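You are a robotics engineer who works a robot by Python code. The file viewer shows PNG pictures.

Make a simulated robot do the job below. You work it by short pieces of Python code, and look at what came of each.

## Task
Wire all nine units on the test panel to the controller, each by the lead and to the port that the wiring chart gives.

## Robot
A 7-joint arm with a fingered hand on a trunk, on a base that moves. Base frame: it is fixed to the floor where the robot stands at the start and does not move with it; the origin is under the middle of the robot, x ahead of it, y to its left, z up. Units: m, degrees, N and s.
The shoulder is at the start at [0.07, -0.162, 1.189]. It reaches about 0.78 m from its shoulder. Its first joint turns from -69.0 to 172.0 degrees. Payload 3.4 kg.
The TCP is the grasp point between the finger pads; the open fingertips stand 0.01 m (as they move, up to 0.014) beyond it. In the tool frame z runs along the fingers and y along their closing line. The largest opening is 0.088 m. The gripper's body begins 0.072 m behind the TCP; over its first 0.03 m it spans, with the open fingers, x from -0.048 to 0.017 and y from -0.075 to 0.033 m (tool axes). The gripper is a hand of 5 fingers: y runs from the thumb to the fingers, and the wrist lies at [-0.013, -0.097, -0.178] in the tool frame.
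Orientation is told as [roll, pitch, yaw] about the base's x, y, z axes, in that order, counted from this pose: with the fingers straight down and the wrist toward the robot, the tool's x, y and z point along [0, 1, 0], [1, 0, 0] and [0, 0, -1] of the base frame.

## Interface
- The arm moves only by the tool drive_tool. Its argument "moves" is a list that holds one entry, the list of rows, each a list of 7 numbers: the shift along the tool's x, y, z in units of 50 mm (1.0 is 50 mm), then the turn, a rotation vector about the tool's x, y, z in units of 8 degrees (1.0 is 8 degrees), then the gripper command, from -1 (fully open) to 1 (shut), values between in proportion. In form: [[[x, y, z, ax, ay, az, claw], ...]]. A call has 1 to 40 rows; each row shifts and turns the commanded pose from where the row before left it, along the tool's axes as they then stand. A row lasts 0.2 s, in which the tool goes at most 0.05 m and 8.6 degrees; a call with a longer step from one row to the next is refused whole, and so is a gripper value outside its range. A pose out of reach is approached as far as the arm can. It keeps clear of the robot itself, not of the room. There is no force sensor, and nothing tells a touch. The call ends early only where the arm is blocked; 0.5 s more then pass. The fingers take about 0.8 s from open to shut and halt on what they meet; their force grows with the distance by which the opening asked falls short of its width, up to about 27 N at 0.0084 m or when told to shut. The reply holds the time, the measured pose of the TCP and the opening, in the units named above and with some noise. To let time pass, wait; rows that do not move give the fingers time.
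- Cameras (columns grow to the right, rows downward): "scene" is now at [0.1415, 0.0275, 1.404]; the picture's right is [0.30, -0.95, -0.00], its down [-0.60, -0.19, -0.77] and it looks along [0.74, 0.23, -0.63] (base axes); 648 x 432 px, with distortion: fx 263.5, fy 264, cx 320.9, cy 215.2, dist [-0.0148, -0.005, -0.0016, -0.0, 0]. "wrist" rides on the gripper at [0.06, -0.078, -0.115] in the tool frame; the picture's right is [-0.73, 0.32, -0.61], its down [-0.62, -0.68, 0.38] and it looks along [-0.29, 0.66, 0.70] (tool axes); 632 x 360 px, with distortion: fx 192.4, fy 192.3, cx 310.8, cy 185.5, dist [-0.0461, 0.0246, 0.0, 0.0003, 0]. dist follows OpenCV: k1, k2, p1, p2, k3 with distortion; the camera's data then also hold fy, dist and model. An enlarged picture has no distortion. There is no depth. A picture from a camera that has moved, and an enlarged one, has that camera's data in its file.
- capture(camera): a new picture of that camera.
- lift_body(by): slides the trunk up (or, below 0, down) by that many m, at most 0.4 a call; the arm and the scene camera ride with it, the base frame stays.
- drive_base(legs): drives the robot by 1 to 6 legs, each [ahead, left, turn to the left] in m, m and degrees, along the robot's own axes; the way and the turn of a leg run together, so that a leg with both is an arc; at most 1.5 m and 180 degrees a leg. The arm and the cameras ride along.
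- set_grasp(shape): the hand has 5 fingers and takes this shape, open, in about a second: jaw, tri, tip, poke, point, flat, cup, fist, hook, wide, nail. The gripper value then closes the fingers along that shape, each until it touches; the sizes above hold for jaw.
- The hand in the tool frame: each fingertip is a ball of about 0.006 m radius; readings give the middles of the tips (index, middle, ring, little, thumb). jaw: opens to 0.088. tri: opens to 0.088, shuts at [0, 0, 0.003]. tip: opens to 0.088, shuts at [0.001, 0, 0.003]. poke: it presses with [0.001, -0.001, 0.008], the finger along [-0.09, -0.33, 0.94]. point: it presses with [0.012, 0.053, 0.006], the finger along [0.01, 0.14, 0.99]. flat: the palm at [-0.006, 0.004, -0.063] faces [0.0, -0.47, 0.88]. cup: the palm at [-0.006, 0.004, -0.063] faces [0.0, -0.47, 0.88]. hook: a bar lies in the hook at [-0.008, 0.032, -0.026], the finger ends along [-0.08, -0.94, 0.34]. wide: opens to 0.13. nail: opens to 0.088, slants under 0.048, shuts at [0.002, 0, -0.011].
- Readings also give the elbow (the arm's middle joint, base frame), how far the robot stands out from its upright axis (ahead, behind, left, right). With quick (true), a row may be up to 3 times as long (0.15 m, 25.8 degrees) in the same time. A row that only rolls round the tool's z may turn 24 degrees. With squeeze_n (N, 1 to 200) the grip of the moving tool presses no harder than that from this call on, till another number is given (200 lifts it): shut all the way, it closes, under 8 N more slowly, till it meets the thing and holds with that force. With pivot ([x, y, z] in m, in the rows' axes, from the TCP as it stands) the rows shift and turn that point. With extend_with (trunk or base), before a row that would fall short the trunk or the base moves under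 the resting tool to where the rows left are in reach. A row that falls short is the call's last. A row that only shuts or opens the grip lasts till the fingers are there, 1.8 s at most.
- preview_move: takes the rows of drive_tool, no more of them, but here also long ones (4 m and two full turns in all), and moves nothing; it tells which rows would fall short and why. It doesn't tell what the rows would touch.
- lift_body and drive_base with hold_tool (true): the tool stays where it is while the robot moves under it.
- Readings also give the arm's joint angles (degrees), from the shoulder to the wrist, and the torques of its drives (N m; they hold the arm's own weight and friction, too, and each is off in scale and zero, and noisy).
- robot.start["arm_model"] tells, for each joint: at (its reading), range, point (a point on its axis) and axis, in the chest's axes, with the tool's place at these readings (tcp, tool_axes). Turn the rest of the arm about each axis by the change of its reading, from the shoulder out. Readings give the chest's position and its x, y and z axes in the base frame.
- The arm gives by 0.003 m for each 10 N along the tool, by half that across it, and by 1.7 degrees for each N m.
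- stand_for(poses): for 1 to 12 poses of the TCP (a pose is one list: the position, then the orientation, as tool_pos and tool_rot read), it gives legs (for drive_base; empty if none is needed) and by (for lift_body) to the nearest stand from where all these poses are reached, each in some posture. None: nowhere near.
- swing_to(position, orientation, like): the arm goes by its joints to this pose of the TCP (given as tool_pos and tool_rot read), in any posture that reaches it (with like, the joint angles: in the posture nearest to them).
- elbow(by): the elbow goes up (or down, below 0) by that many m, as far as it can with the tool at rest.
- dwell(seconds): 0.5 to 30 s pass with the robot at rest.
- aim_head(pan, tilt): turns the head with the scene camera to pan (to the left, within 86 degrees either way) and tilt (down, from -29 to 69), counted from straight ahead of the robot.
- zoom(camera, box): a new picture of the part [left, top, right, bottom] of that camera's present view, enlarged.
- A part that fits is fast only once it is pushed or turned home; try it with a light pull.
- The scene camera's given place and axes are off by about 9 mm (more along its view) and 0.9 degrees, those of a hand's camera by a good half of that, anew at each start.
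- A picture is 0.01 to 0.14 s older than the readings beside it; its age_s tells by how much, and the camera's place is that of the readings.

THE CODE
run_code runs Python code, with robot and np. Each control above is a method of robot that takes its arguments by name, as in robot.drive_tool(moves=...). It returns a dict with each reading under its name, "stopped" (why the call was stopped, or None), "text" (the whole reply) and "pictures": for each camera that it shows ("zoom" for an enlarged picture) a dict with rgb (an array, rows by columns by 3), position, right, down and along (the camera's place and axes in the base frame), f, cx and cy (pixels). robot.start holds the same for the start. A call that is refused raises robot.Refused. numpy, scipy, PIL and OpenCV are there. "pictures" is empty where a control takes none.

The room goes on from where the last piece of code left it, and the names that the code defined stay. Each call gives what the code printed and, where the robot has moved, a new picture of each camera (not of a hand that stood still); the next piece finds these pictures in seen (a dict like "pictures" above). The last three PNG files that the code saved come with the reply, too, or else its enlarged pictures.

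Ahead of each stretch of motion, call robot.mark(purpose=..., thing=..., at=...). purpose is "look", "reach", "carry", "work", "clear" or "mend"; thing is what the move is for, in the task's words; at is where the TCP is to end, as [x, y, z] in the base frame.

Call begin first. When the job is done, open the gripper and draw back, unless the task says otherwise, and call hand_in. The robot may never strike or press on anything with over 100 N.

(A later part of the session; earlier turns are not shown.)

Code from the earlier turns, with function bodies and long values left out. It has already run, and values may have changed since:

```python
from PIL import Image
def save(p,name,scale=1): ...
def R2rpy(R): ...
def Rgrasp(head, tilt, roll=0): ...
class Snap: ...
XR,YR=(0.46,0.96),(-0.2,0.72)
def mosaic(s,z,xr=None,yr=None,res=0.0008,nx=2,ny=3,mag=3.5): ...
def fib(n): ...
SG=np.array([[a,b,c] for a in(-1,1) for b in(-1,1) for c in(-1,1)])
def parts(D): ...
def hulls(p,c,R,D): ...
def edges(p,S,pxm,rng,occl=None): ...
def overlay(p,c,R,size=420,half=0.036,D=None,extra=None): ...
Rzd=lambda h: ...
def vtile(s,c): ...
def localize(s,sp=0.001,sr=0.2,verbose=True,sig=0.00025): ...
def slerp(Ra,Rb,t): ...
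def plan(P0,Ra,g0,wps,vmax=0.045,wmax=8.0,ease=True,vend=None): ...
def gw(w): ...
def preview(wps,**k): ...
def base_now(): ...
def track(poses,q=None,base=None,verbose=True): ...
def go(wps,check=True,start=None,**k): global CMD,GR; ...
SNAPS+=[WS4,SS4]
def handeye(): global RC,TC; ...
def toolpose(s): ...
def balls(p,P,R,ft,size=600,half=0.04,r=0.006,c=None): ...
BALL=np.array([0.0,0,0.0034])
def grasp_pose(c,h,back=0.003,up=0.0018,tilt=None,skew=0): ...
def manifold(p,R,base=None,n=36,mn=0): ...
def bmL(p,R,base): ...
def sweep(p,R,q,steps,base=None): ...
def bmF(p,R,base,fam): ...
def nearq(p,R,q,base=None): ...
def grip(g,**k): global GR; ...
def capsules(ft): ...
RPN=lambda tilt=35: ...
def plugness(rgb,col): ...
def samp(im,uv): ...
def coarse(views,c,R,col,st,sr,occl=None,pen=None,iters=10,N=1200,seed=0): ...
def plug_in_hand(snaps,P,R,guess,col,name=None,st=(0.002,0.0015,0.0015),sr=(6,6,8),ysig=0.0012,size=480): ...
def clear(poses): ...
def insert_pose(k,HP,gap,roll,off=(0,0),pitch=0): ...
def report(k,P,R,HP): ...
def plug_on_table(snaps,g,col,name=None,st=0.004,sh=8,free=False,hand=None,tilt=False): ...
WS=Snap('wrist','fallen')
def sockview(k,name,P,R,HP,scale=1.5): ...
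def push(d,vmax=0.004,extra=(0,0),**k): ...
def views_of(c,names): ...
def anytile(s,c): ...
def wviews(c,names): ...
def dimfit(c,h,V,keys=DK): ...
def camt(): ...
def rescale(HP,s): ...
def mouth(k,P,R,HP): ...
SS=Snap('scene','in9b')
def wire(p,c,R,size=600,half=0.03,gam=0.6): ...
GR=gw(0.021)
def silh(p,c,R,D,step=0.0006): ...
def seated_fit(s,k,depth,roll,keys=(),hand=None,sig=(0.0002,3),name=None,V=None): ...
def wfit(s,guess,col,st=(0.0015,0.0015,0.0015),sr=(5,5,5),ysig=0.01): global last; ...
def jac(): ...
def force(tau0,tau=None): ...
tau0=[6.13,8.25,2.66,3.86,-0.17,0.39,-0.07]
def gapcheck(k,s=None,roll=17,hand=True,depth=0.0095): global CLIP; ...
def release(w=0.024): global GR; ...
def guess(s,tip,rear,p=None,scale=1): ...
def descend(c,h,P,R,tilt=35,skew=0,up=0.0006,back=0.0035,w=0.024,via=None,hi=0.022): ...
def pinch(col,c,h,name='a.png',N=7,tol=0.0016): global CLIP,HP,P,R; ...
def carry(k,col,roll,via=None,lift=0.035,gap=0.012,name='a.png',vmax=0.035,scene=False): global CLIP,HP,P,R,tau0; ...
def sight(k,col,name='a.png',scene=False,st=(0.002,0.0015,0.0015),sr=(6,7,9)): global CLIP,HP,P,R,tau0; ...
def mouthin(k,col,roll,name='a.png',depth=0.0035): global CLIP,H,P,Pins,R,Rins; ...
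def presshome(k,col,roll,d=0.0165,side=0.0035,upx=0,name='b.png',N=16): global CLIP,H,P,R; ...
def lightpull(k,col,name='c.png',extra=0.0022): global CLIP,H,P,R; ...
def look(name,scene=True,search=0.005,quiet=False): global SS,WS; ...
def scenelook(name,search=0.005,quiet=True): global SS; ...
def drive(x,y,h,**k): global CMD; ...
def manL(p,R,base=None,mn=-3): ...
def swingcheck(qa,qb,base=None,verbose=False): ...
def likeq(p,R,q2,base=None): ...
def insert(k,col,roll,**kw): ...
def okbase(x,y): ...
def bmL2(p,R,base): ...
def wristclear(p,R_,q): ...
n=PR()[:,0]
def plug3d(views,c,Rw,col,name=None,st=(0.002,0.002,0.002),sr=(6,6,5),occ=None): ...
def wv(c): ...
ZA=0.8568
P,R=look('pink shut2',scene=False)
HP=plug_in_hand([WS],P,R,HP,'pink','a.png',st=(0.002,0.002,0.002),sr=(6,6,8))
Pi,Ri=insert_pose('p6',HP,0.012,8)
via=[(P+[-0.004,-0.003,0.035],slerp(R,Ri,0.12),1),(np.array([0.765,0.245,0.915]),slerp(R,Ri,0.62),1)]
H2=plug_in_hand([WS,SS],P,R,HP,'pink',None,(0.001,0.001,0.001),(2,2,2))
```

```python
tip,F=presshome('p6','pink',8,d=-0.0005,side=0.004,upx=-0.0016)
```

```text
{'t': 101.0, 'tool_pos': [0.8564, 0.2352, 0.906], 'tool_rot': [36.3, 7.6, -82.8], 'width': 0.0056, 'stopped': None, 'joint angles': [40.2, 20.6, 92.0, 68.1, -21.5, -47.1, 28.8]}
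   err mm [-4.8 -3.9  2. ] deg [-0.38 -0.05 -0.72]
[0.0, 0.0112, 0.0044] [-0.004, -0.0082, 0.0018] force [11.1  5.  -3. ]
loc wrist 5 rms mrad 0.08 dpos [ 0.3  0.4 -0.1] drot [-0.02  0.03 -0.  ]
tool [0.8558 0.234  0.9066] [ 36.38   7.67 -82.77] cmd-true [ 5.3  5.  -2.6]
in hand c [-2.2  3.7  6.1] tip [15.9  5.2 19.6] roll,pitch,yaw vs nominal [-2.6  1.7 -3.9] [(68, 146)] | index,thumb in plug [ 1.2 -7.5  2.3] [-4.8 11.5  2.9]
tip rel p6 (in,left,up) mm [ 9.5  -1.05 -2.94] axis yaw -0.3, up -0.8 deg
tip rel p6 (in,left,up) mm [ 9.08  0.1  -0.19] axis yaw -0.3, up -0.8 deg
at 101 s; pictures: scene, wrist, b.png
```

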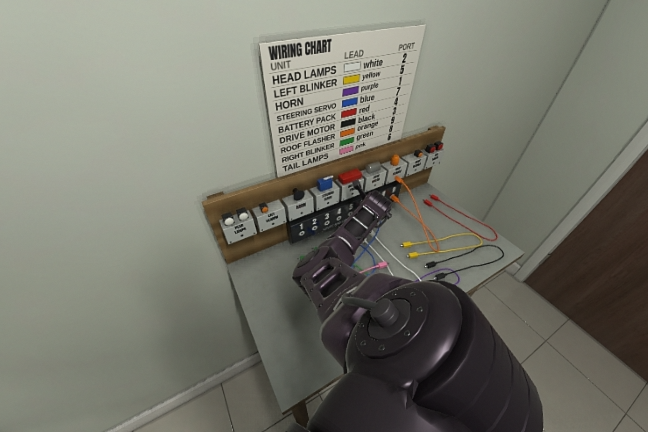

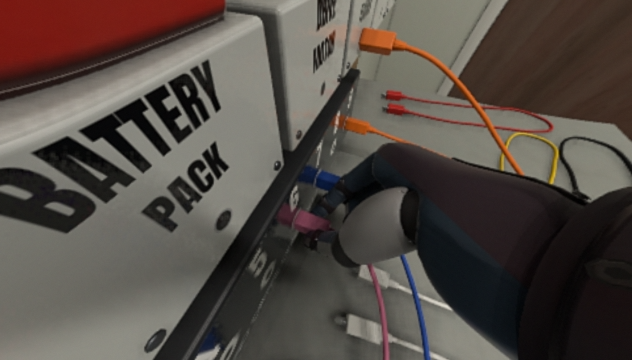

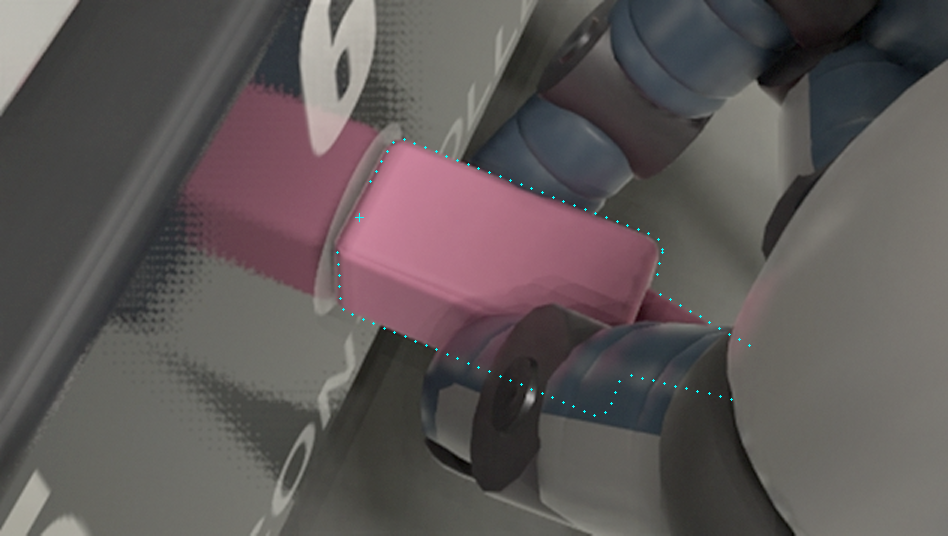

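```python
import inspect
print(force(tau0))
d_,F=lightpull('p6','pink')
print(d_,F)
```

```text
[11.1  5.  -3. ]
{'t': 102.0, 'tool_pos': [0.8535, 0.2344, 0.9063], 'tool_rot': [36.4, 7.9, -82.4], 'width': 0.0055, 'stopped': None, 'joint angles': [39.5, 20.3, 92.2, 69.7, -19.5, -48.6, 27.5]}
   err mm [ 2.6  1.2 -0.3] deg [-0.06 -0.11 -0.33]
pull force [-4.1  3.2  1.4]
tool [0.8535 0.2333 0.9065] [ 36.55   7.86 -82.35] cmd-true [-2.6 -0.1  0.1]
p6 depth,left,up [ 9.35  0.04 -0.04] roll,pitch,yaw [ 5.1 -4.7  1.8] {} [(63, 147)]
0.009347509981279492 [-4.1  3.2  1.4]
at 102 s; pictures: scene, wrist, c.png
```

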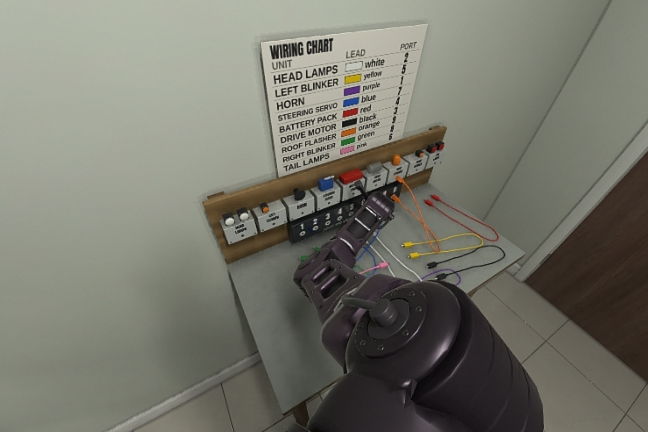

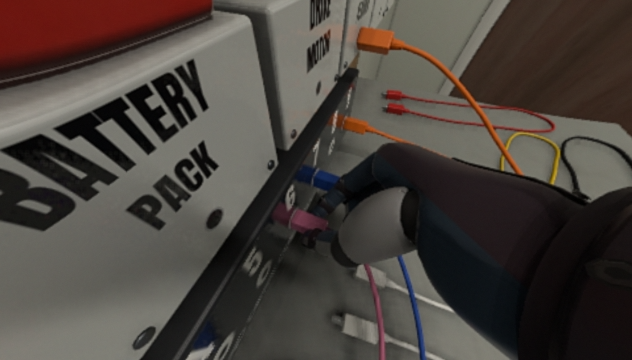

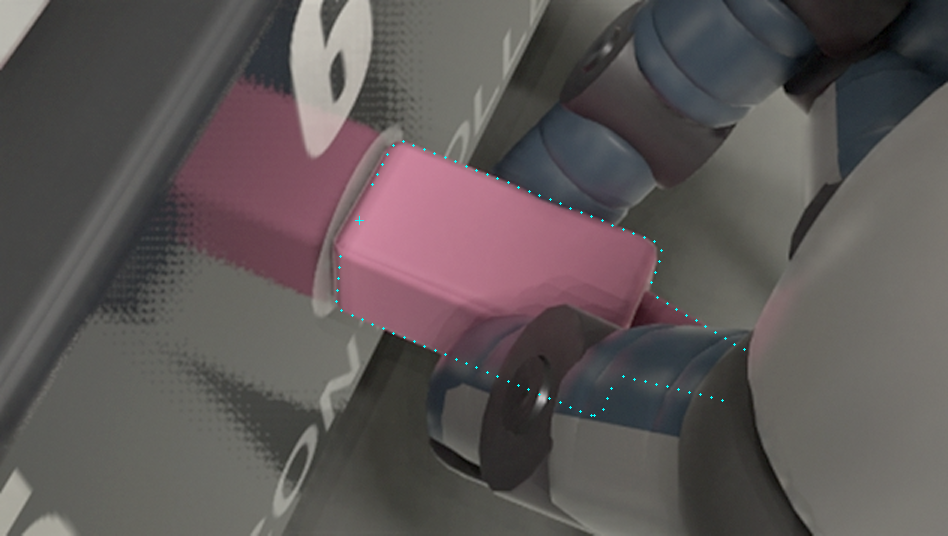

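```python
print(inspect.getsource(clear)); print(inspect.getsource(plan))
P1=P-0.035*R[:,2]-0.012*n
Rg=Rgrasp(45,38)
Pg,_=grasp_pose([0.80,0.43,ZA],45,tilt=38)
Pv=Pg+np.array([-0.035,-0.03,0.085])
wp=[(P1,R,gw(0.024)),(np.array([0.775,0.31,0.965]),slerp(R,Rg,0.5),gw(0.024)),(Pv,Rg,gw(0.026))]
rows,poses=plan(P,R,gw(0.022),wp,vmax=0.035,wmax=7.5); clear(poses); print(len(rows))
print(robot.preview_move(moves=[rows])['text'][:400])
o=track(poses[::2])
```

```text
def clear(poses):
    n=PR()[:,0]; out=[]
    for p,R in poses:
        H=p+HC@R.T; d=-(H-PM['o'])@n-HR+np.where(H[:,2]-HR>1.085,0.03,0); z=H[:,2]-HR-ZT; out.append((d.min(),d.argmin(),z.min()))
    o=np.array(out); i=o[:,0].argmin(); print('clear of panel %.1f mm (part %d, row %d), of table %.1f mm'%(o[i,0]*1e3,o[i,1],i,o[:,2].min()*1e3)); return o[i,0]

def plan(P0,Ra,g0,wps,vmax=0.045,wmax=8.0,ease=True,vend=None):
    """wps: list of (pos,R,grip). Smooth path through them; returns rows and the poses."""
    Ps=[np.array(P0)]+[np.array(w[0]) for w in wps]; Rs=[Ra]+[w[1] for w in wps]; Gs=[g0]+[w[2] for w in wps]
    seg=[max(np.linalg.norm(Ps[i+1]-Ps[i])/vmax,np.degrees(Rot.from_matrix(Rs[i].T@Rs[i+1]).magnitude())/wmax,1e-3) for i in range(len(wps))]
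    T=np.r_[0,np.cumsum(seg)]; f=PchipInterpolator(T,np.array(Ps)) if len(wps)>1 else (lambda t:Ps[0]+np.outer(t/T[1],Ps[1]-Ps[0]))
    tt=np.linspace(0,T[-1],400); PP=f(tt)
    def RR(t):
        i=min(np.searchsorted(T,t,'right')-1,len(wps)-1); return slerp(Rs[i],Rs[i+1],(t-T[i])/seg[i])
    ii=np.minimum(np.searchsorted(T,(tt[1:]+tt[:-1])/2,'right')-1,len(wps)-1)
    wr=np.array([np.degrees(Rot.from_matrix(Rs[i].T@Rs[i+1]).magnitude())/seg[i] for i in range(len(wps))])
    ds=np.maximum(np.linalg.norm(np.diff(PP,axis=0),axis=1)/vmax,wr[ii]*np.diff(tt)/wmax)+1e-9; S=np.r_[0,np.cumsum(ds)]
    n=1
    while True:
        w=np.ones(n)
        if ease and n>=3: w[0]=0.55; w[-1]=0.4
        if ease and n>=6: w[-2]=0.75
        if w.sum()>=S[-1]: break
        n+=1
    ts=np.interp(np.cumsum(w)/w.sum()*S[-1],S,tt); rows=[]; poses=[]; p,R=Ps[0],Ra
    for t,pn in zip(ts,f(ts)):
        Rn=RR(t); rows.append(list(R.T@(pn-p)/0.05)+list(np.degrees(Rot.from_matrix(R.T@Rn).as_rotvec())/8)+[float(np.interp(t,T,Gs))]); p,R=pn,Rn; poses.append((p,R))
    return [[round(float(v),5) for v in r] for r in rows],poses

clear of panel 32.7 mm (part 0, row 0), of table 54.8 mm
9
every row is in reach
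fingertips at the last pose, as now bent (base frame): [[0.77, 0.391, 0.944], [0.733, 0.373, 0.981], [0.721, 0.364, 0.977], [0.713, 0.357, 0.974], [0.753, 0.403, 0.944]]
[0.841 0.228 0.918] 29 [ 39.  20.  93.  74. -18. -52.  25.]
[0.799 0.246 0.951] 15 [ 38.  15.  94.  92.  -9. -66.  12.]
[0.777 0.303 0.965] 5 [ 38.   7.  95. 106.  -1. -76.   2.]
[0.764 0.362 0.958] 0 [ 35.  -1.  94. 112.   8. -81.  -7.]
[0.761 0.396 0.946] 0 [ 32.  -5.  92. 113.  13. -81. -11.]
at 102 s; pictures: scene, wrist
```

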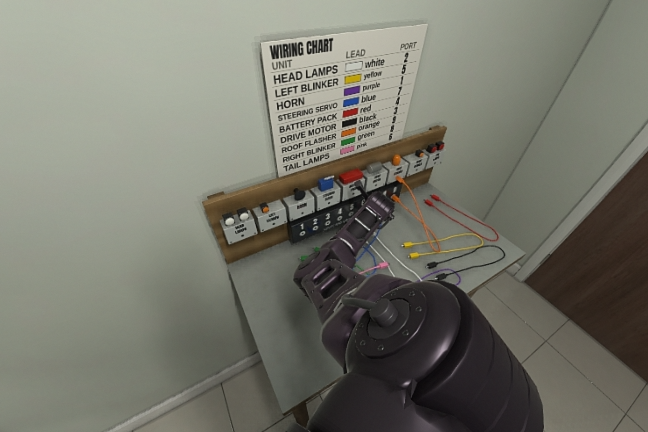

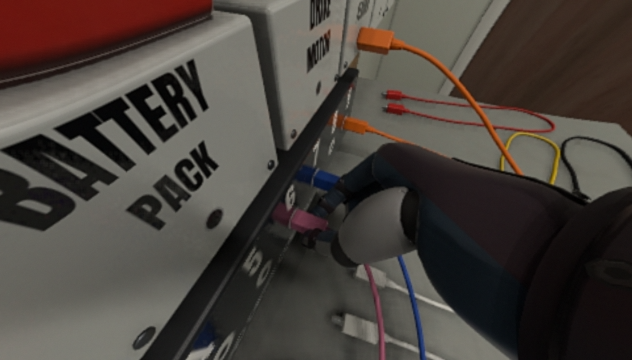

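```python
print(robot.start['arm_model'] if False else [ (j['range']) for j in robot.start['arm_model']['joints']] if 'joints' in robot.start['arm_model'] else robot.start['arm_model'])
for hh,cc in ((45,(0.80,0.43)),(80,(0.79,0.475))):
    for tilt in (35,):
        p_,R_=grasp_pose([*cc,ZA],hh,tilt=tilt); print('grasp',hh,tilt); manL(p_,R_)
p_,R_=insert_pose('p8',HP,-0.02,17); print('p8'); manL(p_,R_)
print('S1:'); manL(p_,R_,(0.23,0.42,20,1.3))
for b in [(0.23,0.55,25,1.3),(0.25,0.55,25,1.3),(0.25,0.5,25,1.3),(0.23,0.6,25,1.3),(0.23,0.65,30,1.3)]:
    print(b,[round(bmL2(*x,b)[0]) for x in (grasp_pose([0.8,0.43,ZA],45,tilt=35),grasp_pose([0.79,0.475,ZA],80,tilt=35),insert_pose('p8',HP,-0.02,17),insert_pose('u8',HP,-0.02,40),insert_pose('u9',HP,-0.02,40))])
```

```text
{'at': [151.56, 6.24, -95.86, 106.0, -67.11, 80.78, -83.37], 'range': [[-66.0, 170.0], [-23.0, 147.0], [-147.0, 147.0], [2.0, 144.0], [-164.0, 164.0], [-81.0, 81.0], [-172.0, 172.0]], 'point': [[0.0697, -0.0944, 0.0001], [0.0697, -0.1609, 0.0001], [0.1135, -0.1709, 0.0812], [0.2199, -0.1661, 0.2715], [0.2344, -0.0794, 0.2794], [0.2354, 0.0946, 0.2444], [0.2685, 0.0946, 0.2005]], 'axis': [[0.0, -1.0, 0.0006], [0.8795, -0.0003, -0.4759], [0.4731, -0.1081, 0.8743], [-0.8696, 0.1019, 0.4831], [0.0054, 0.9804, -0.197], [-0.7931, -0.1158, -0.5979], [0.602, -0.0004, -0.7985]], 'slides': [False, False, False, False, False, False, False], 'tcp': [0.3323, 0.1071, 0.0666], 'tool_axes': [[-0.0001, 1.0, -0.0005], [1.0, 0.0001, 0.0003], [0.0003, -0.0005, -1.0]]}
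grasp 45 35
   5 [ -6.  74. -44.  94. -12. -43. 167.] elbow [0.52 0.29 1.2 ]
   17 [-18.  69. -25.  94. -10. -41. 155.] elbow [0.5  0.29 1.18]
   29 [-23.  62. -13.  94.  -7. -40. 143.] elbow [0.47 0.29 1.15]
   41 [-25.  56.  -4.  94.  -4. -39. 131.] elbow [0.45 0.3  1.13]
   41 [-25.  49.   3.  94.  -0. -39. 119.] elbow [0.43 0.31 1.11]
   42 [-24.  42.  10.  94.   3. -39. 106.] elbow [0.42 0.33 1.08]
   41 [-22.  36.  16.  94.   7. -40.  94.] elbow [0.4  0.35 1.06]
   40 [-20.  29.  22.  94.   9. -41.  82.] elbow [0.39 0.37 1.04]
   38 [-16.  23.  28.  94.  12. -43.  70.] elbow [0.39 0.4  1.03]
   37 [-13.  17.  34.  94.  14. -44.  59.] elbow [0.39 0.43 1.01]
   35 [ -8.  12.  40.  94.  15. -46.  48.] elbow [0.39 0.46 1.  ]
   30 [ -4.   7.  47.  94.  16. -48.  38.] elbow [0.4  0.49 1.  ]
   26 [  2.   3.  54.  94.  16. -51.  28.] elbow [0.41 0.52 0.99]
   22 [  7.  -1.  61.  94.  16. -53.  19.] elbow [0.42 0.55 1.  ]
   19 [ 13.  -4.  69.  94.  15. -55.   9.] elbow [0.44 0.58 1.  ]
   17 [ 20.  -6.  77.  94.  14. -57.   0.] elbow [0.46 0.6  1.01]
   16 [ 27.  -7.  85.  94.  13. -59.  -9.] elbow [0.49 0.62 1.02]
   16 [ 33.  -7.  93.  94.  11. -61. -18.] elbow [0.51 0.64 1.04]
   17 [ 40.  -6. 101.  94.   9. -62. -27.] elbow [0.54 0.64 1.06]
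grasp 80 35
   14 [-15.  71. -27.  85. -34.  -6. 158.] elbow [0.51 0.29 1.18]
   45 [-21.  65. -14.  85.  33.  -6.  83.] elbow [0.49 0.29 1.16]
   43 [-23.  59.  -4.  85.  59. -11.  50.] elbow [0.47 0.3  1.14]
   43 [-23.  52.   4.  85.  65. -18.  37.] elbow [0.45 0.31 1.12]
   44 [-22.  46.  10.  85.  66. -25.  29.] elbow [0.44 0.32 1.1 ]
   46 [-20.  40.  17.  85.  65. -31.  22.] elbow [0.43 0.34 1.07]
   43 [-17.  34.  23.  85.  63. -38.  16.] elbow [0.42 0.36 1.06]
   37 [-14.  29.  29.  85.  60. -44.  11.] elbow [0.41 0.38 1.04]
   31 [-10.  24.  35.  85.  56. -50.   6.] elbow [0.41 0.41 1.02]
   25 [ -6.  19.  42.  85.  53. -56.   1.] elbow [0.42 0.44 1.01]
   19 [ -2.  14.  48.  85.  49. -62.  -5.] elbow [0.43 0.46 1.01]
   14 [  3.  11.  55.  85.  44. -67. -10.] elbow [0.44 0.49 1.  ]
   9 [  9.   7.  62.  85.  39. -72. -16.] elbow [0.45 0.52 1.  ]
   5 [ 15.   5.  69.  85.  34. -76. -22.] elbow [0.47 0.54 1.01]
   1 [ 21.   3.  77.  85.  28. -80. -28.] elbow [0.49 0.56 1.02]
   -2 [ 27.   2.  84.  85.  23. -83. -35.] elbow [0.51 0.58 1.03]
p8
S1:
   2 [  62.   67. -101.   80.   34.  -48.  170.] elbow [0.56 0.08 1.23]
   10 [ 47.  67. -79.  80.  31. -52. 162.] elbow [0.55 0.08 1.2 ]
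   17 [ 33.  64. -59.  80.  28. -55. 155.] elbow [0.53 0.07 1.18]
   23 [ 23.  61. -42.  80.  25. -58. 147.] elbow [0.52 0.08 1.15]
   20 [ 17.  56. -28.  80.  22. -61. 140.] elbow [0.51 0.09 1.13]
   18 [ 13.  50. -17.  80.  18. -63. 133.] elbow [0.5  0.1  1.11]
   16 [ 11.  45.  -8.  80.  14. -65. 125.] elbow [0.49 0.12 1.09]
   14 [ 11.  39.   1.  80.  10. -67. 118.] elbow [0.49 0.14 1.07]
   13 [ 11.  33.   8.  80.   5. -68. 110.] elbow [0.48 0.16 1.05]
   13 [ 13.  27.  16.  80.   1. -68. 103.] elbow [0.48 0.18 1.04]
   13 [ 15.  21.  23.  80.  -4. -68.  96.] elbow [0.49 0.21 1.03]
   14 [ 18.  16.  30.  80.  -8. -67.  88.] elbow [0.49 0.24 1.03]
   15 [ 21.  11.  37.  80. -12. -66.  81.] elbow [0.5  0.27 1.03]
   17 [ 25.   7.  45.  80. -16. -64.  73.] elbow [0.51 0.29 1.03]
   19 [ 30.   3.  52.  80. -20. -62.  66.] elbow [0.52 0.32 1.04]
   21 [ 35.  -1.  60.  80. -24. -60.  59.] elbow [0.53 0.34 1.05]
   20 [ 40.  -3.  69.  80. -27. -57.  51.] elbow [0.55 0.35 1.07]
   18 [ 46.  -5.  77.  80. -30. -53.  44.] elbow [0.56 0.37 1.09]
   17 [ 51.  -6.  86.  80. -33. -50.  36.] elbow [0.58 0.38 1.11]
   17 [ 57.  -6.  94.  80. -35. -46.  29.] elbow [0.59 0.38 1.13]
   18 [ 63.  -5. 103.  80. -36. -42.  20.] elbow [0.61 0.39 1.16]
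(0.23, 0.55, 25, 1.3) [31, 52, 43, -99, -99]
(0.25, 0.55, 25, 1.3) [30, 47, 41, -99, -99]
(0.25, 0.5, 25, 1.3) [27, 46, 33, 18, -99]
(0.23, 0.6, 25, 1.3) [34, 55, 36, -99, -99]
(0.23, 0.65, 30, 1.3) [42, 47, -99, -99, -99]
at 102 s; pictures: none, as the robot has not moved
```

```python
HPN=(np.array([0.0035*np.cos(np.radians(35))+BALL[0],0,BALL[2]+0.0035*np.sin(np.radians(35))]),RPN())
print(HP[0],HPN[0],BALL)
T=[grasp_pose([0.8,0.43,ZA],45,tilt=35),grasp_pose([0.79,0.475,ZA],80,tilt=35),insert_pose('p8',HPN,-0.02,17),insert_pose('p8',HPN,0.04,17),insert_pose('u8',HPN,-0.02,40),insert_pose('u8',HPN,0.04,40),insert_pose('u9',HPN,-0.02,40)]
res=[]
for bx in (0.23,0.27,0.30):
  for by in (0.40,0.44,0.48,0.52):
    for bh in (15,25,35):
        m=[round(bmL2(*x,(bx,by,bh,1.3))[0]) for x in T]; res.append((min(m[:6]),bx,by,bh,m))
res.sort(reverse=True)
for r_ in res[:14]: print(r_)
```

```text
[0.0034 0.0004 0.0062] [0.0029 0.     0.0054] [0.     0.     0.0034]
(25, 0.3, 0.52, 15, [28, 41, 27, 25, 35, 33, -99])
(23, 0.27, 0.48, 25, [26, 42, 28, 23, 40, 24, -99])
(22, 0.3, 0.52, 25, [28, 37, 28, 25, 34, 22, -99])
(21, 0.23, 0.44, 25, [25, 44, 26, 21, 38, 28, -99])
(20, 0.3, 0.48, 25, [26, 37, 26, 20, 28, 21, -99])
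(20, 0.23, 0.44, 35, [26, 44, 35, 28, 30, 20, -99])
(20, 0.23, 0.4, 35, [23, 40, 31, 27, 28, 20, -99])
(19, 0.27, 0.48, 15, [26, 44, 24, 19, 37, 48, -99])
(19, 0.27, 0.44, 25, [24, 39, 22, 19, 33, 23, -99])
(18, 0.3, 0.48, 15, [26, 40, 21, 18, 41, 30, -99])
(18, 0.23, 0.48, 25, [27, 48, 33, 27, 18, 31, -99])
(17, 0.27, 0.52, 25, [28, 43, 31, 28, 17, 25, -99])
(17, 0.27, 0.52, 15, [28, 47, 29, 26, 17, 43, -99])
(17, 0.27, 0.48, 35, [27, 39, 28, 21, 24, 17, -99])
at 102 s; pictures: none, as the robot has not moved
```

```python
TT={'g45':grasp_pose([0.8,0.43,ZA],45,tilt=35),'g80':grasp_pose([0.79,0.475,ZA],80,tilt=35),'blue2':grasp_pose([0.833,0.328,ZA],25,tilt=35),
'w1':grasp_pose([0.793,0.275,ZA],4,tilt=35),'y1':grasp_pose([0.709,0.163,ZA],76,tilt=35),'k1':grasp_pose([0.618,0.146,ZA],87,tilt=35),'k2':grasp_pose([0.576,0.15,ZA],87,tilt=35),
'r1':grasp_pose([0.836,-0.035,ZA],10,tilt=35),'r2':grasp_pose([0.847,-0.078,ZA],10,tilt=35),'pu1':grasp_pose([0.602,0.342,ZA],87,tilt=35),'pu2':grasp_pose([0.56,0.347,ZA],87,tilt=35),'pink2':grasp_pose([0.68,0.275,ZA],-95,tilt=35,skew=30)}
for k in ('p8','p5','p4','p3','p2','p1'): TT[k]=insert_pose(k,HPN,-0.02,17); TT[k+'_']=insert_pose(k,HPN,0.04,17)
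for k in ('u9','u8','u6','u5','u4','u3','u2','u1'): TT[k]=insert_pose(k,HPN,-0.02,42); TT[k+'_']=insert_pose(k,HPN,0.04,42)
BS=[(0.23,0.42,20,1.3),(0.23,0.42,25,1.3),(0.23,0.38,25,1.3),(0.23,0.44,25,1.3),(0.23,0.55,25,1.3),(0.223,0.652,30,1.3)]
for k,x in TT.items(): print(k.ljust(6),[round(bmL2(*x,b)[0]) for b in BS])
```

```text
g45    [25, 25, 22, 25, 31, 42]
g80    [42, 42, 38, 44, 52, 48]
blue2  [21, 22, 20, 24, 30, 39]
w1     [10, 11, 6, 14, 24, 33]
y1     [41, 37, 38, 37, 35, -99]
k1     [30, 27, 28, 26, 23, -99]
k2     [25, 24, 26, 23, 20, -99]
r1     [44, 44, 40, 41, -99, -99]
r2     [27, 27, 41, 15, -99, -99]
pu1    [25, 24, 23, 26, 28, 23]
pu2    [21, 20, 19, 22, 24, 21]
pink2  [-28, -17, -24, -16, 0, 29]
p8     [21, 23, 19, 26, 39, -99]
p8_    [15, 18, 10, 21, 35, 37]
p5     [8, 10, 6, 12, 22, 35]
p5_    [3, 3, 1, 5, 15, 29]
p4     [6, 6, 4, 8, 18, 35]
p4_    [-2, -1, -4, 1, 8, 26]
p3     [2, 2, 0, 4, 13, 29]
p3_    [-4, -4, -7, -2, 5, 26]
p2     [0, 0, -2, 2, 8, 23]
p2_    [-7, -7, -9, -4, 3, 19]
p1     [-3, -2, -5, -2, 5, 17]
p1_    [-11, -9, -13, -9, -2, 6]
u9     [-99, -99, 19, -99, -99, -99]
u9_    [30, 29, 32, 13, -99, -99]
u8     [37, 42, 44, 36, -99, -99]
u8_    [39, 29, 28, 28, -99, -99]
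u6     [25, 25, 20, 28, 44, 13]
u6_    [19, 21, 15, 25, 25, 25]
u5     [13, 14, 10, 16, 32, 32]
u5_    [8, 9, 4, 11, 25, 21]
u4     [4, 5, 1, 7, 19, 31]
u4_    [-2, -1, -5, 1, 14, 20]
u3     [-2, -3, -5, -1, 8, 21]
u3_    [-10, -10, -14, -8, 3, 19]
u2     [-5, -7, -7, -6, 0, 10]
u2_    [-15, -17, -18, -16, -6, 6]
u1     [-5, -7, -5, -8, -6, 0]
u1_    [-17, -18, -16, -19, -16, -5]
at 102 s; pictures: none, as the robot has not moved
```

```python
import os,glob,time
for f in sorted(glob.glob('*.png'),key=os.path.getmtime)[-25:]: print(f,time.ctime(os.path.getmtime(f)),Image.open(f).size)
print(os.getcwd(), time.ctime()); print([ (s.name,s.cam) for s in SNAPS][-30:]); print(XR,YR)
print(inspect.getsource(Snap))
```

```text
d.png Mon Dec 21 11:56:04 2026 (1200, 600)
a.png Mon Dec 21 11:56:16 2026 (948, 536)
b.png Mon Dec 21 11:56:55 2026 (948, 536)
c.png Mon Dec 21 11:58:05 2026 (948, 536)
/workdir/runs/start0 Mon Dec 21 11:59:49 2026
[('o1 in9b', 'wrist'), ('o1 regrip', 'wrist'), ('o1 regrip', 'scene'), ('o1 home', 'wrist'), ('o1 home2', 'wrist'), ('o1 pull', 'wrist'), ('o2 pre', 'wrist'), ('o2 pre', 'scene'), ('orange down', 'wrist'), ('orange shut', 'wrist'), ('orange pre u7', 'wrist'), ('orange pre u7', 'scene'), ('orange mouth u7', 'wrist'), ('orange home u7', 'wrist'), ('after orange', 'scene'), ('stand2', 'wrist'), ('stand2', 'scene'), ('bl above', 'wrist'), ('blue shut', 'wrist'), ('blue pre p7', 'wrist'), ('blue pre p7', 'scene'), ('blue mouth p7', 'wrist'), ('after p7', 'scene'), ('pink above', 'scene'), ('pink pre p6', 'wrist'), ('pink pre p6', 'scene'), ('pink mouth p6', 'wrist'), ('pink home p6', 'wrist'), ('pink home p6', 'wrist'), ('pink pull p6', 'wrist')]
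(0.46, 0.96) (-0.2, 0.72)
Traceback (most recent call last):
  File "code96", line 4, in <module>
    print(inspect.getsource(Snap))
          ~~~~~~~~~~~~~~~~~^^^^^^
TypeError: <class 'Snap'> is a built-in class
at 102 s; pictures: none, as the robot has not moved
```

```python
robot.mark(purpose='clear',thing='pink plug in port 6',at=list(map(float,P1)))
release(0.022)
Rg=Rgrasp(45,40); Pv=np.array([0.765,0.395,0.925])
wp=[(P1,R,gw(0.024)),(np.array([0.785,0.30,0.96]),slerp(R,Rg,0.45),gw(0.024)),(Pv,Rg,gw(0.026))]
robot.mark(purpose='reach',thing='green lead, first plug',at=list(map(float,Pv)))
clear(plan(P,R,GR,wp)[1]); go(wp,start=(P,R),vmax=0.035,wmax=7.5)
P,R=look('green above')
Image.fromarray(mosaic(SS,ZA,(0.5,0.92),(0.0,0.62),0.0006)).save('a.png')
Image.fromarray(mosaic(WS,ZA,(0.5,0.92),(0.0,0.62),0.0006)).save('b.png')
```

```text
{'t': 103.3, 'tool_pos': [0.8527, 0.2341, 0.9065], 'tool_rot': [36.3, 7.9, -82.3], 'width': 0.0226, 'stopped': None, 'joint angles': [39.4, 20.3, 92.2, 69.8, -19.4, -48.9, 27.3]}
clear of panel 35.8 mm (part 0, row 0), of table 57.4 mm
{'t': 105.6, 'tool_pos': [0.7622, 0.3944, 0.9246], 'tool_rot': [39.7, 0.2, -44.8], 'width': 0.0245, 'stopped': None, 'joint angles': [19.2, -3.6, 82.7, 108.1, 21.1, -73.9, 0.5]}
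   err mm [-2.8 -0.6 -0.4] deg [-0.07  0.35  0.2 ]
loc wrist 13 rms mrad 0.17 dpos [ 0.1  0.8 -0.8] drot [0.01 0.07 0.1 ]
loc scene 14 rms mrad 0.07 dpos [ 0.3 -0.1 -0.2] drot [-0.02 -0.02 -0.01]
tool [0.7617 0.3944 0.9256] [ 39.77   0.23 -44.74] cmd-true [ 3.3  0.6 -0.6]
at 106 s; pictures: scene, wrist, a.png, b.png
```

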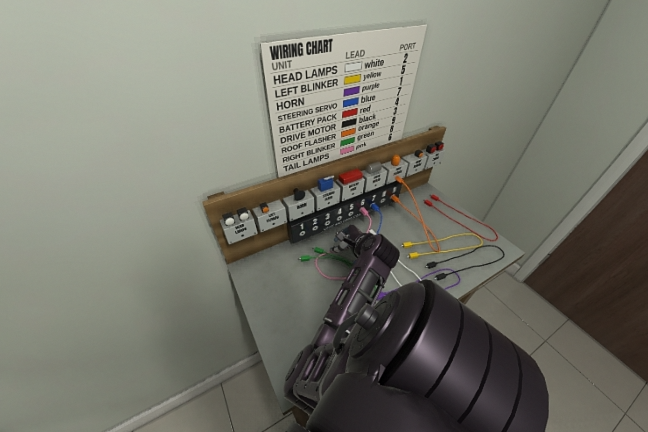

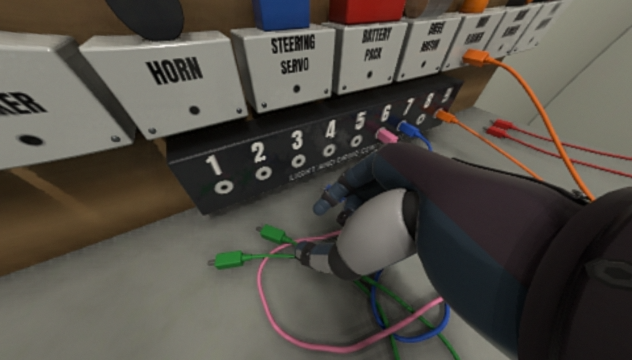

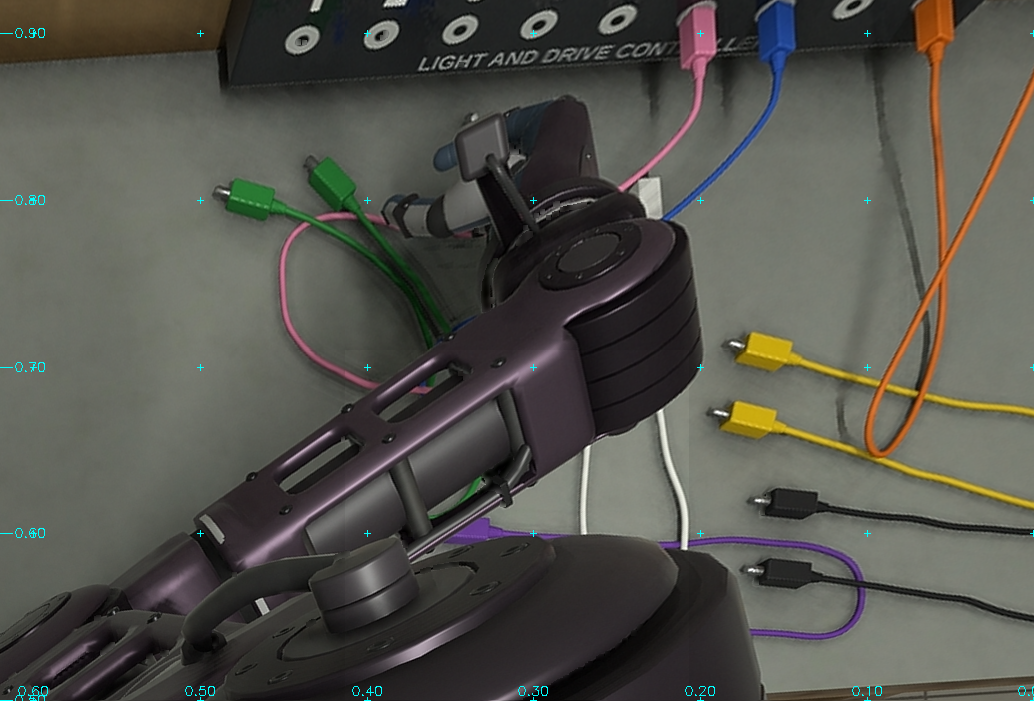

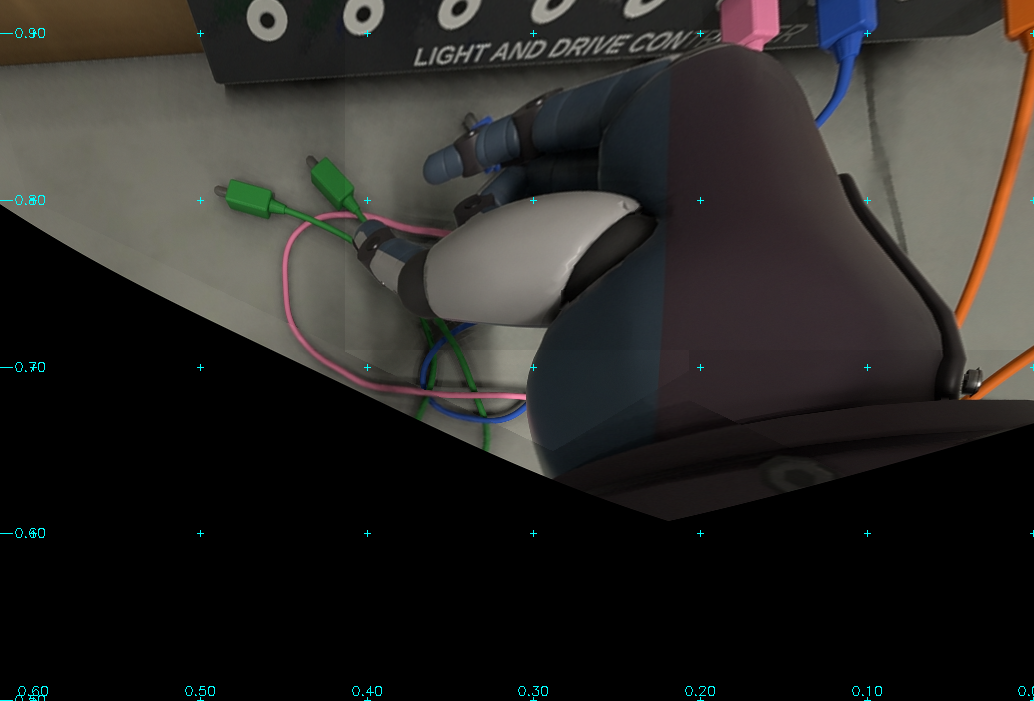

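```python
save(WS.tile(np.array([[0.83,0.5,ZA],[0.62,0.4,ZA],[0.64,0.3,ZA],[0.83,0.35,ZA]]),5,4),'b.png',1.8)
c,h=plug_on_table([WS,SS],(0.813,0.421,43),'green','a.png',free=True,tilt=True,hand=(P,R,last['fingertips']))
c2,h2=plug_on_table([WS,SS],(0.80,0.47,80),'green','c.png',free=True,tilt=True,hand=(P,R,last['fingertips']))
```

```text
plug [0.8086 0.4209 0.8577] [-1.2  3.1 41.2] [(138, 162), (159, 169)]
plug [0.8004 0.47   0.8563] [-0.5  0.5 73.9] [(155, 181), (171, 184)]
at 106 s; pictures: b.png, a.png, c.png
```

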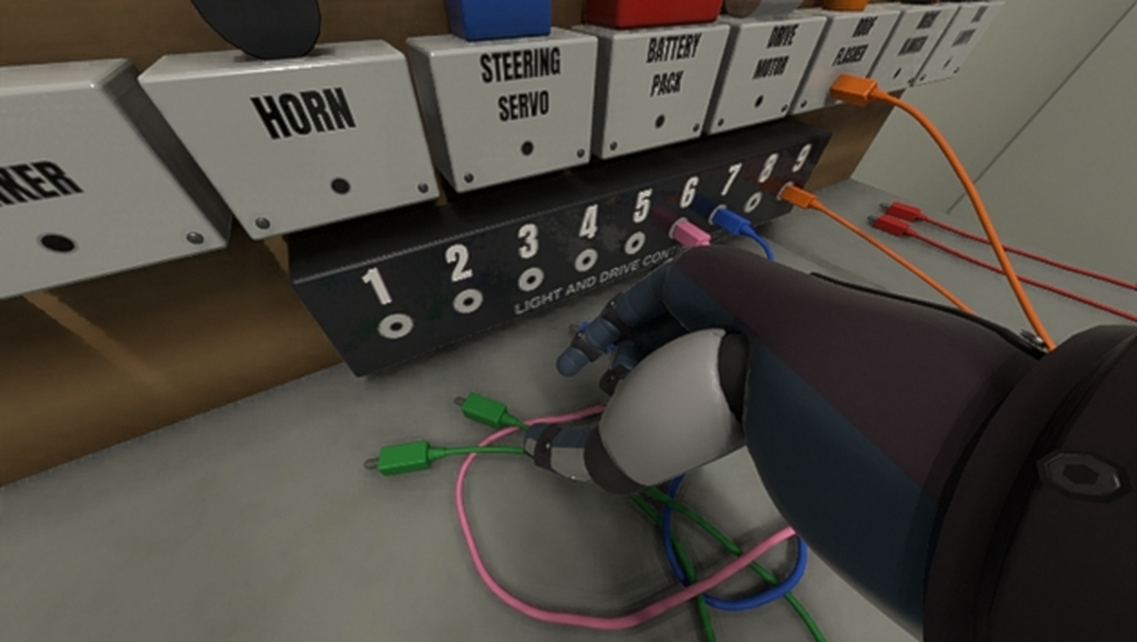

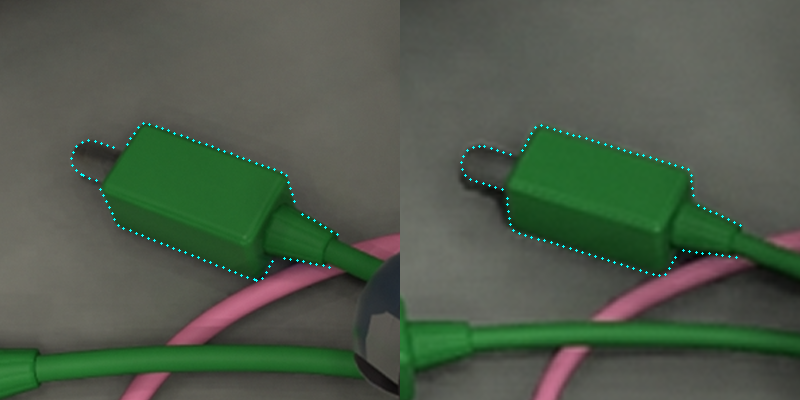

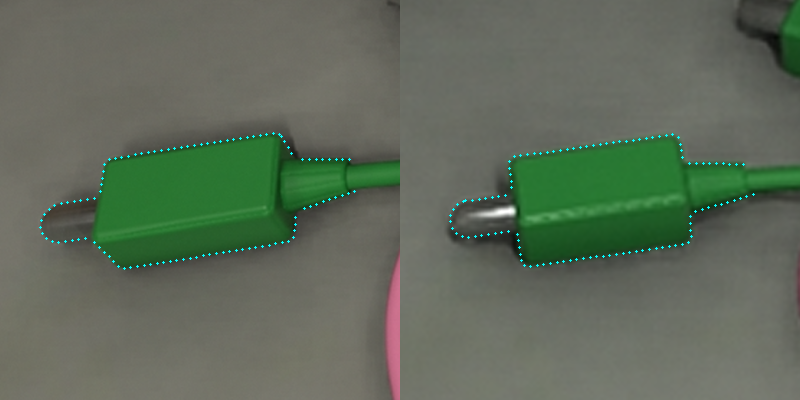

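```python
q=np.array(last['joint angles']); b0=np.array(base_now()); b1=np.array([0.23,0.43,25,b0[3]])
for s in np.linspace(0,1,6):
    b=tuple(b0+(b1-b0)*s); o=track([(P,R)],q,b,False); q=o[0][1]; print(np.round(b,2),round(o[0][0]),np.round(q),round(bmL2(P,R,b)[0]))
Pg,Rg=grasp_pose([*c2[:2],ZA],h2,tilt=35,back=0.0035,up=0.0006); clear([(Pg,Rg)]); manL(Pg,Rg,tuple(b1))
```

```text
[ 0.23  0.65 29.9   1.3 ] 8 [ 18.  -4.  81. 108.  22. -73.   2.] 36
[ 0.23  0.6  28.92  1.3 ] 11 [ 18. -11.  76. 113.  18. -70.   5.] 31
[ 0.23  0.56 27.94  1.3 ] 5 [ 20. -18.  72. 116.  13. -67.   5.] 28
[ 0.23  0.52 26.96  1.3 ] -2 [ 21. -25.  68. 117.   7. -62.   6.] 23
[ 0.23  0.47 25.98  1.3 ] -9 [ 22. -32.  64. 117.   2. -56.   8.] 22
[ 0.23  0.43 25.    1.3 ] -16 [ 22. -39.  60. 116.  -4. -50.  10.] 20
clear of panel 32.0 mm (part 1, row 0), of table 2.3 mm
   5 [  66.   47. -120.   91.   -7.  -45.  167.] elbow [0.63 0.21 1.19]
   16 [  57.   49. -106.   91.   -6.  -45.  156.] elbow [0.62 0.19 1.17]
   26 [ 46.  50. -91.  91.  -4. -44. 146.] elbow [0.6  0.18 1.15]
   38 [ 36.  49. -75.  91.  -3. -43. 134.] elbow [0.58 0.18 1.13]
   38 [ 27.  47. -61.  91.  -1. -43. 123.] elbow [0.56 0.17 1.1 ]
   38 [ 20.  43. -48.  91.   1. -43. 112.] elbow [0.53 0.18 1.08]
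   38 [ 14.  38. -37.  91.   2. -43. 101.] elbow [0.51 0.19 1.06]
   37 [ 10.  33. -27.  91.   4. -44.  90.] elbow [0.49 0.2  1.04]
   37 [  7.  27. -18.  91.   5. -44.  79.] elbow [0.47 0.22 1.03]
   36 [  5.  20. -10.  91.   7. -45.  68.] elbow [0.45 0.24 1.01]
   35 [  4.  14.  -2.  91.   8. -46.  57.] elbow [0.44 0.27 1.  ]
   30 [  5.   7.   6.  91.   8. -47.  47.] elbow [0.43 0.3  1.  ]
   24 [  6.   1.  13.  91.   9. -48.  37.] elbow [0.42 0.33 1.  ]
   17 [  8.  -6.  21.  91.   9. -50.  27.] elbow [0.41 0.36 1.  ]
   11 [ 10. -12.  29.  91.   9. -51.  17.] elbow [0.41 0.39 1.01]
   6 [ 14. -17.  37.  91.   8. -52.   7.] elbow [0.42 0.42 1.02]
   1 [ 19. -22.  46.  91.   8. -53.  -2.] elbow [0.42 0.45 1.03]
at 106 s; pictures: none, as the robot has not moved
```

```python
c,h=c2,h2
Pg,Rg=grasp_pose([*c[:2],ZA],h,tilt=35,back=0.0035,up=0.0006)
robot.mark(purpose='reach',thing='green lead, first plug',at=list(map(float,Pg)))
descend(c,h,P,R,via=[(np.array([0.783,0.44,0.905]),slerp(R,Rg,0.6),gw(0.026))])
P,R=look('green down',scene=False); b=Rzd(h).T@(P+R@BALL-np.array([c[0],c[1],ZA])); print(np.round(b*1e3,1))
Image.fromarray(balls(WS.tile(P+0.03*SG,2),P,R,last['fingertips'])).save('a.png')
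```

```text
clear of panel 32.0 mm (part 1, row 5), of table 2.3 mm
{'t': 107.4, 'tool_pos': [0.8002, 0.4655, 0.8611], 'tool_rot': [35.2, -0.1, -16.0], 'width': 0.0238, 'stopped': None, 'joint angles': [3.8, 10.4, 54.1, 85.0, 40.9, -62.4, -4.1]}
   err mm [1.3 0.7 0.9] deg [ 0.16 -0.15  0.09]
loc wrist 4 rms mrad 0.06 dpos [ 0.6  0.1 -0. ] drot [-0.05 -0.03  0.04]
tool [0.7997 0.4656 0.861 ] [ 35.27  -0.04 -16.05] cmd-true [-0.8 -0.9 -0.8]
[-2.4 -0.5  1.4]
at 107 s; pictures: scene, wrist, a.png
```

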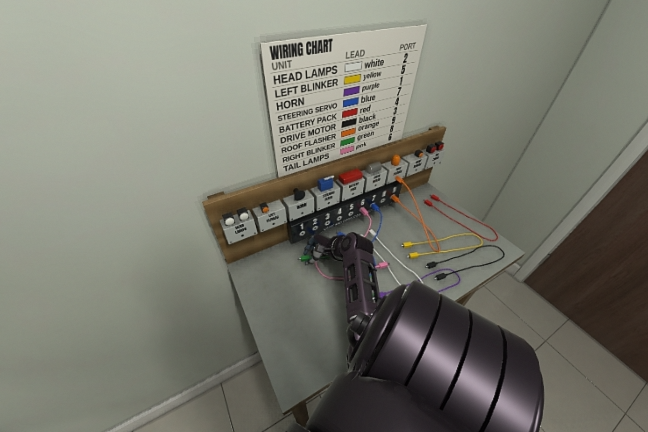

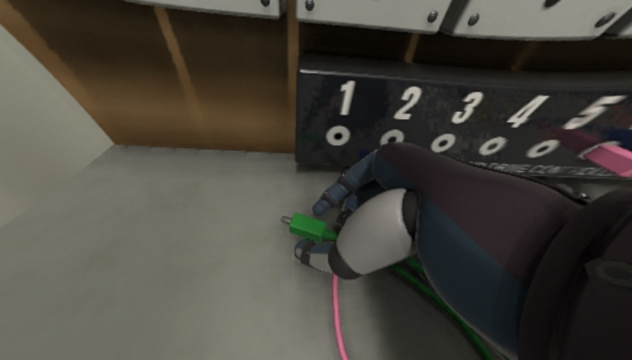

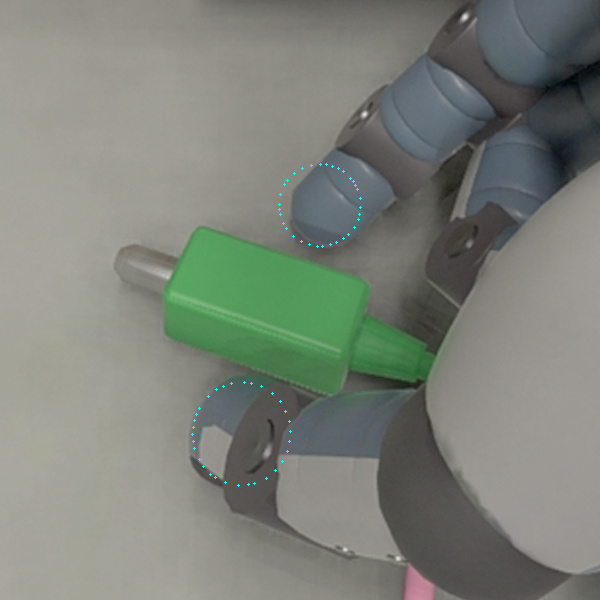

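```python
pinch('green',c,h)
Image.fromarray(mosaic(SS,ZA,(0.5,0.92),(0.0,0.62),0.0006)).save('b.png')
```

```text
tool [0.7997 0.4656 0.861 ] [ 35.27  -0.04 -16.05] cmd-true [-0.8 -0.9 -0.8]
pinch point in plug frame mm [-2.4 -0.5  1.4]
{'t': 108.1, 'tool_pos': [0.7997, 0.4656, 0.861], 'tool_rot': [35.4, 0.0, -16.2], 'width': 0.0103, 'stopped': None, 'joint angles': [3.8, 10.3, 54.1, 85.0, 40.8, -62.4, -4.1]}
[0.0011, 0.0097, 0.0043] [-0.0001, -0.0137, 0.0028]
tool [0.7992 0.4657 0.8608] [ 35.28  -0.01 -16.1 ] cmd-true [-0.3 -0.9 -0.6]
in hand c [ 0.8 -0.8  7. ] tip [19.2 -0.4 20.3] roll,pitch,yaw vs nominal [-1.2  1.  -0.9] [(96, 177)] | index,thumb in plug [ -1.2 -10.5   2.1] [-3.4 12.8  3.1]
plug at [0.7998 0.4704 0.8556]
at 108 s; pictures: scene, wrist, a.png, b.png
```

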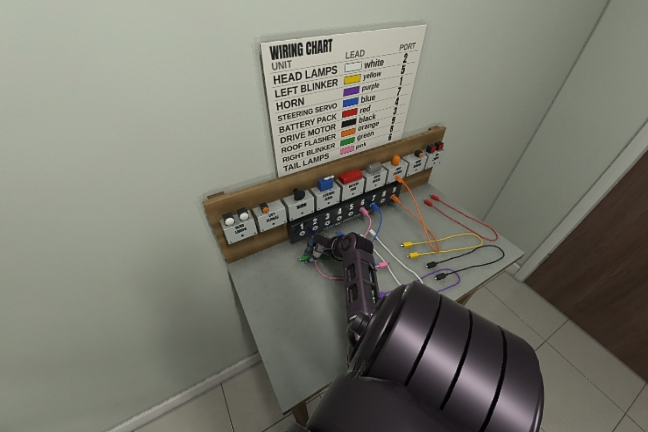

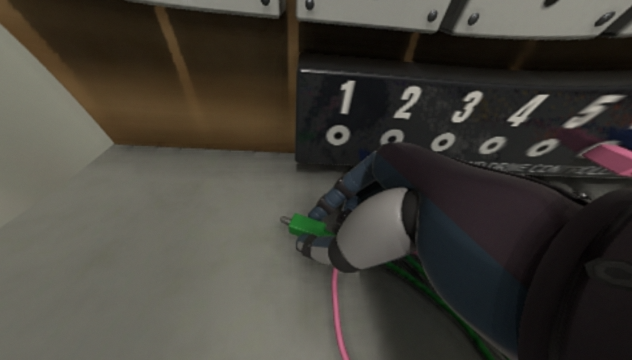

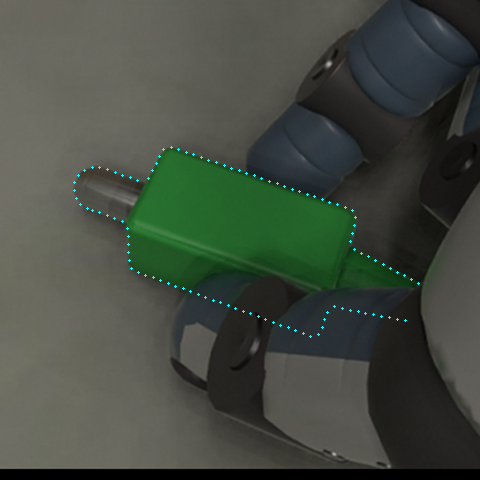

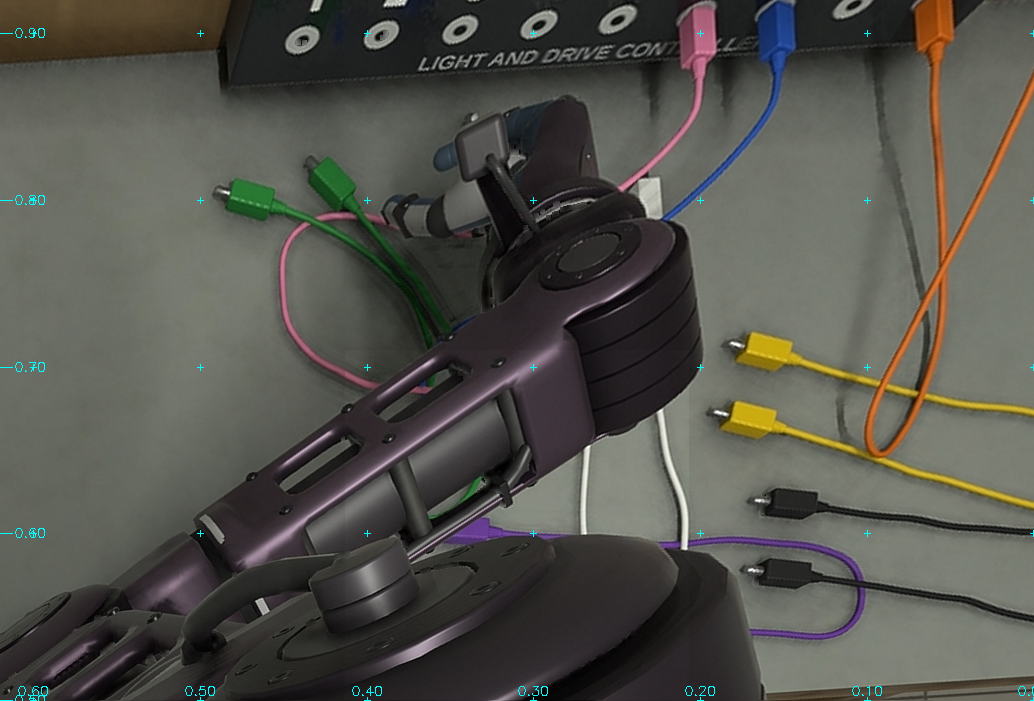

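```python
def ride(p,R_,b0,b1):
    Rr=Rzd(b1[2]-b0[2]); return Rr@(p-np.array([b0[0],b0[1],0]))+np.array([b1[0],b1[1],0]),Rr@R_
b0=last['robot x, y, heading']; b1=(0.23,0.44,25)
Pi,Ri=insert_pose('p8',HP,0.012,17)
Pd=np.array([0.785,0.185,0.925]); Rd=Rzd(12)@Ri
Pq,Rq=ride(Pd,Rd,b1,b0); print(Pq,R2rpy(Rq),Pi,R2rpy(Ri))
wp=[(P+[-0.004,-0.003,0.03],slerp(R,Rq,0.15),1),(Pq,Rq,1)]
rows,poses=plan(P,R,1,wp,vmax=0.03,wmax=7.5); clear(poses); o=track(poses)
print(robot.preview_move(moves=[rows])['text'][:300])
clear([ride(Pq,Rq,b0,np.array(b0)+(np.array(b1)-b0)*s) for s in np.linspace(0,1,8)])
```

```text
[0.7982 0.4458 0.925 ] [ 36.2563  16.9979 -68.4603] [0.8376 0.1406 0.9073] [ 36.2563  16.9979 -85.3603]
clear of panel 35.2 mm (part 0, row 0), of table 17.3 mm
[0.797 0.464 0.876] 19 [  1.  11.  51.  90.  39. -62.   6.]
[0.795 0.462 0.894] 19 [ -2.  12.  47.  96.  35. -62.  21.]
[0.795 0.459 0.903] 19 [ -4.  12.  46. 100.  29. -62.  33.]
[0.795 0.457 0.911] 17 [ -4.  13.  44. 102.  24. -64.  44.]
[0.796 0.454 0.917] 15 [ -5.  13.  42. 105.  18. -66.  55.]
[0.796 0.451 0.921] 12 [ -4.  13.  41. 106.  13. -69.  64.]
[0.797 0.449 0.924] 8 [ -2.  12.  40. 107.   8. -73.  71.]
[0.798 0.447 0.925] 5 [ -1.  12.  39. 107.   5. -76.  77.]
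[0.798 0.446 0.925] 4 [ -1.  12.  39. 107.   3. -77.  79.]
every row is in reach
fingertips at the last pose, as now bent (base frame): [[0.805, 0.44, 0.919], [0.773, 0.43, 0.951], [0.758, 0.428, 0.95], [0.748, 0.425, 0.949], [0.796, 0.46, 0.926]]
clear of panel 54.1 mm (part 0, row 0), of table 58.3 mm
at 108 s; pictures: scene, wrist
```

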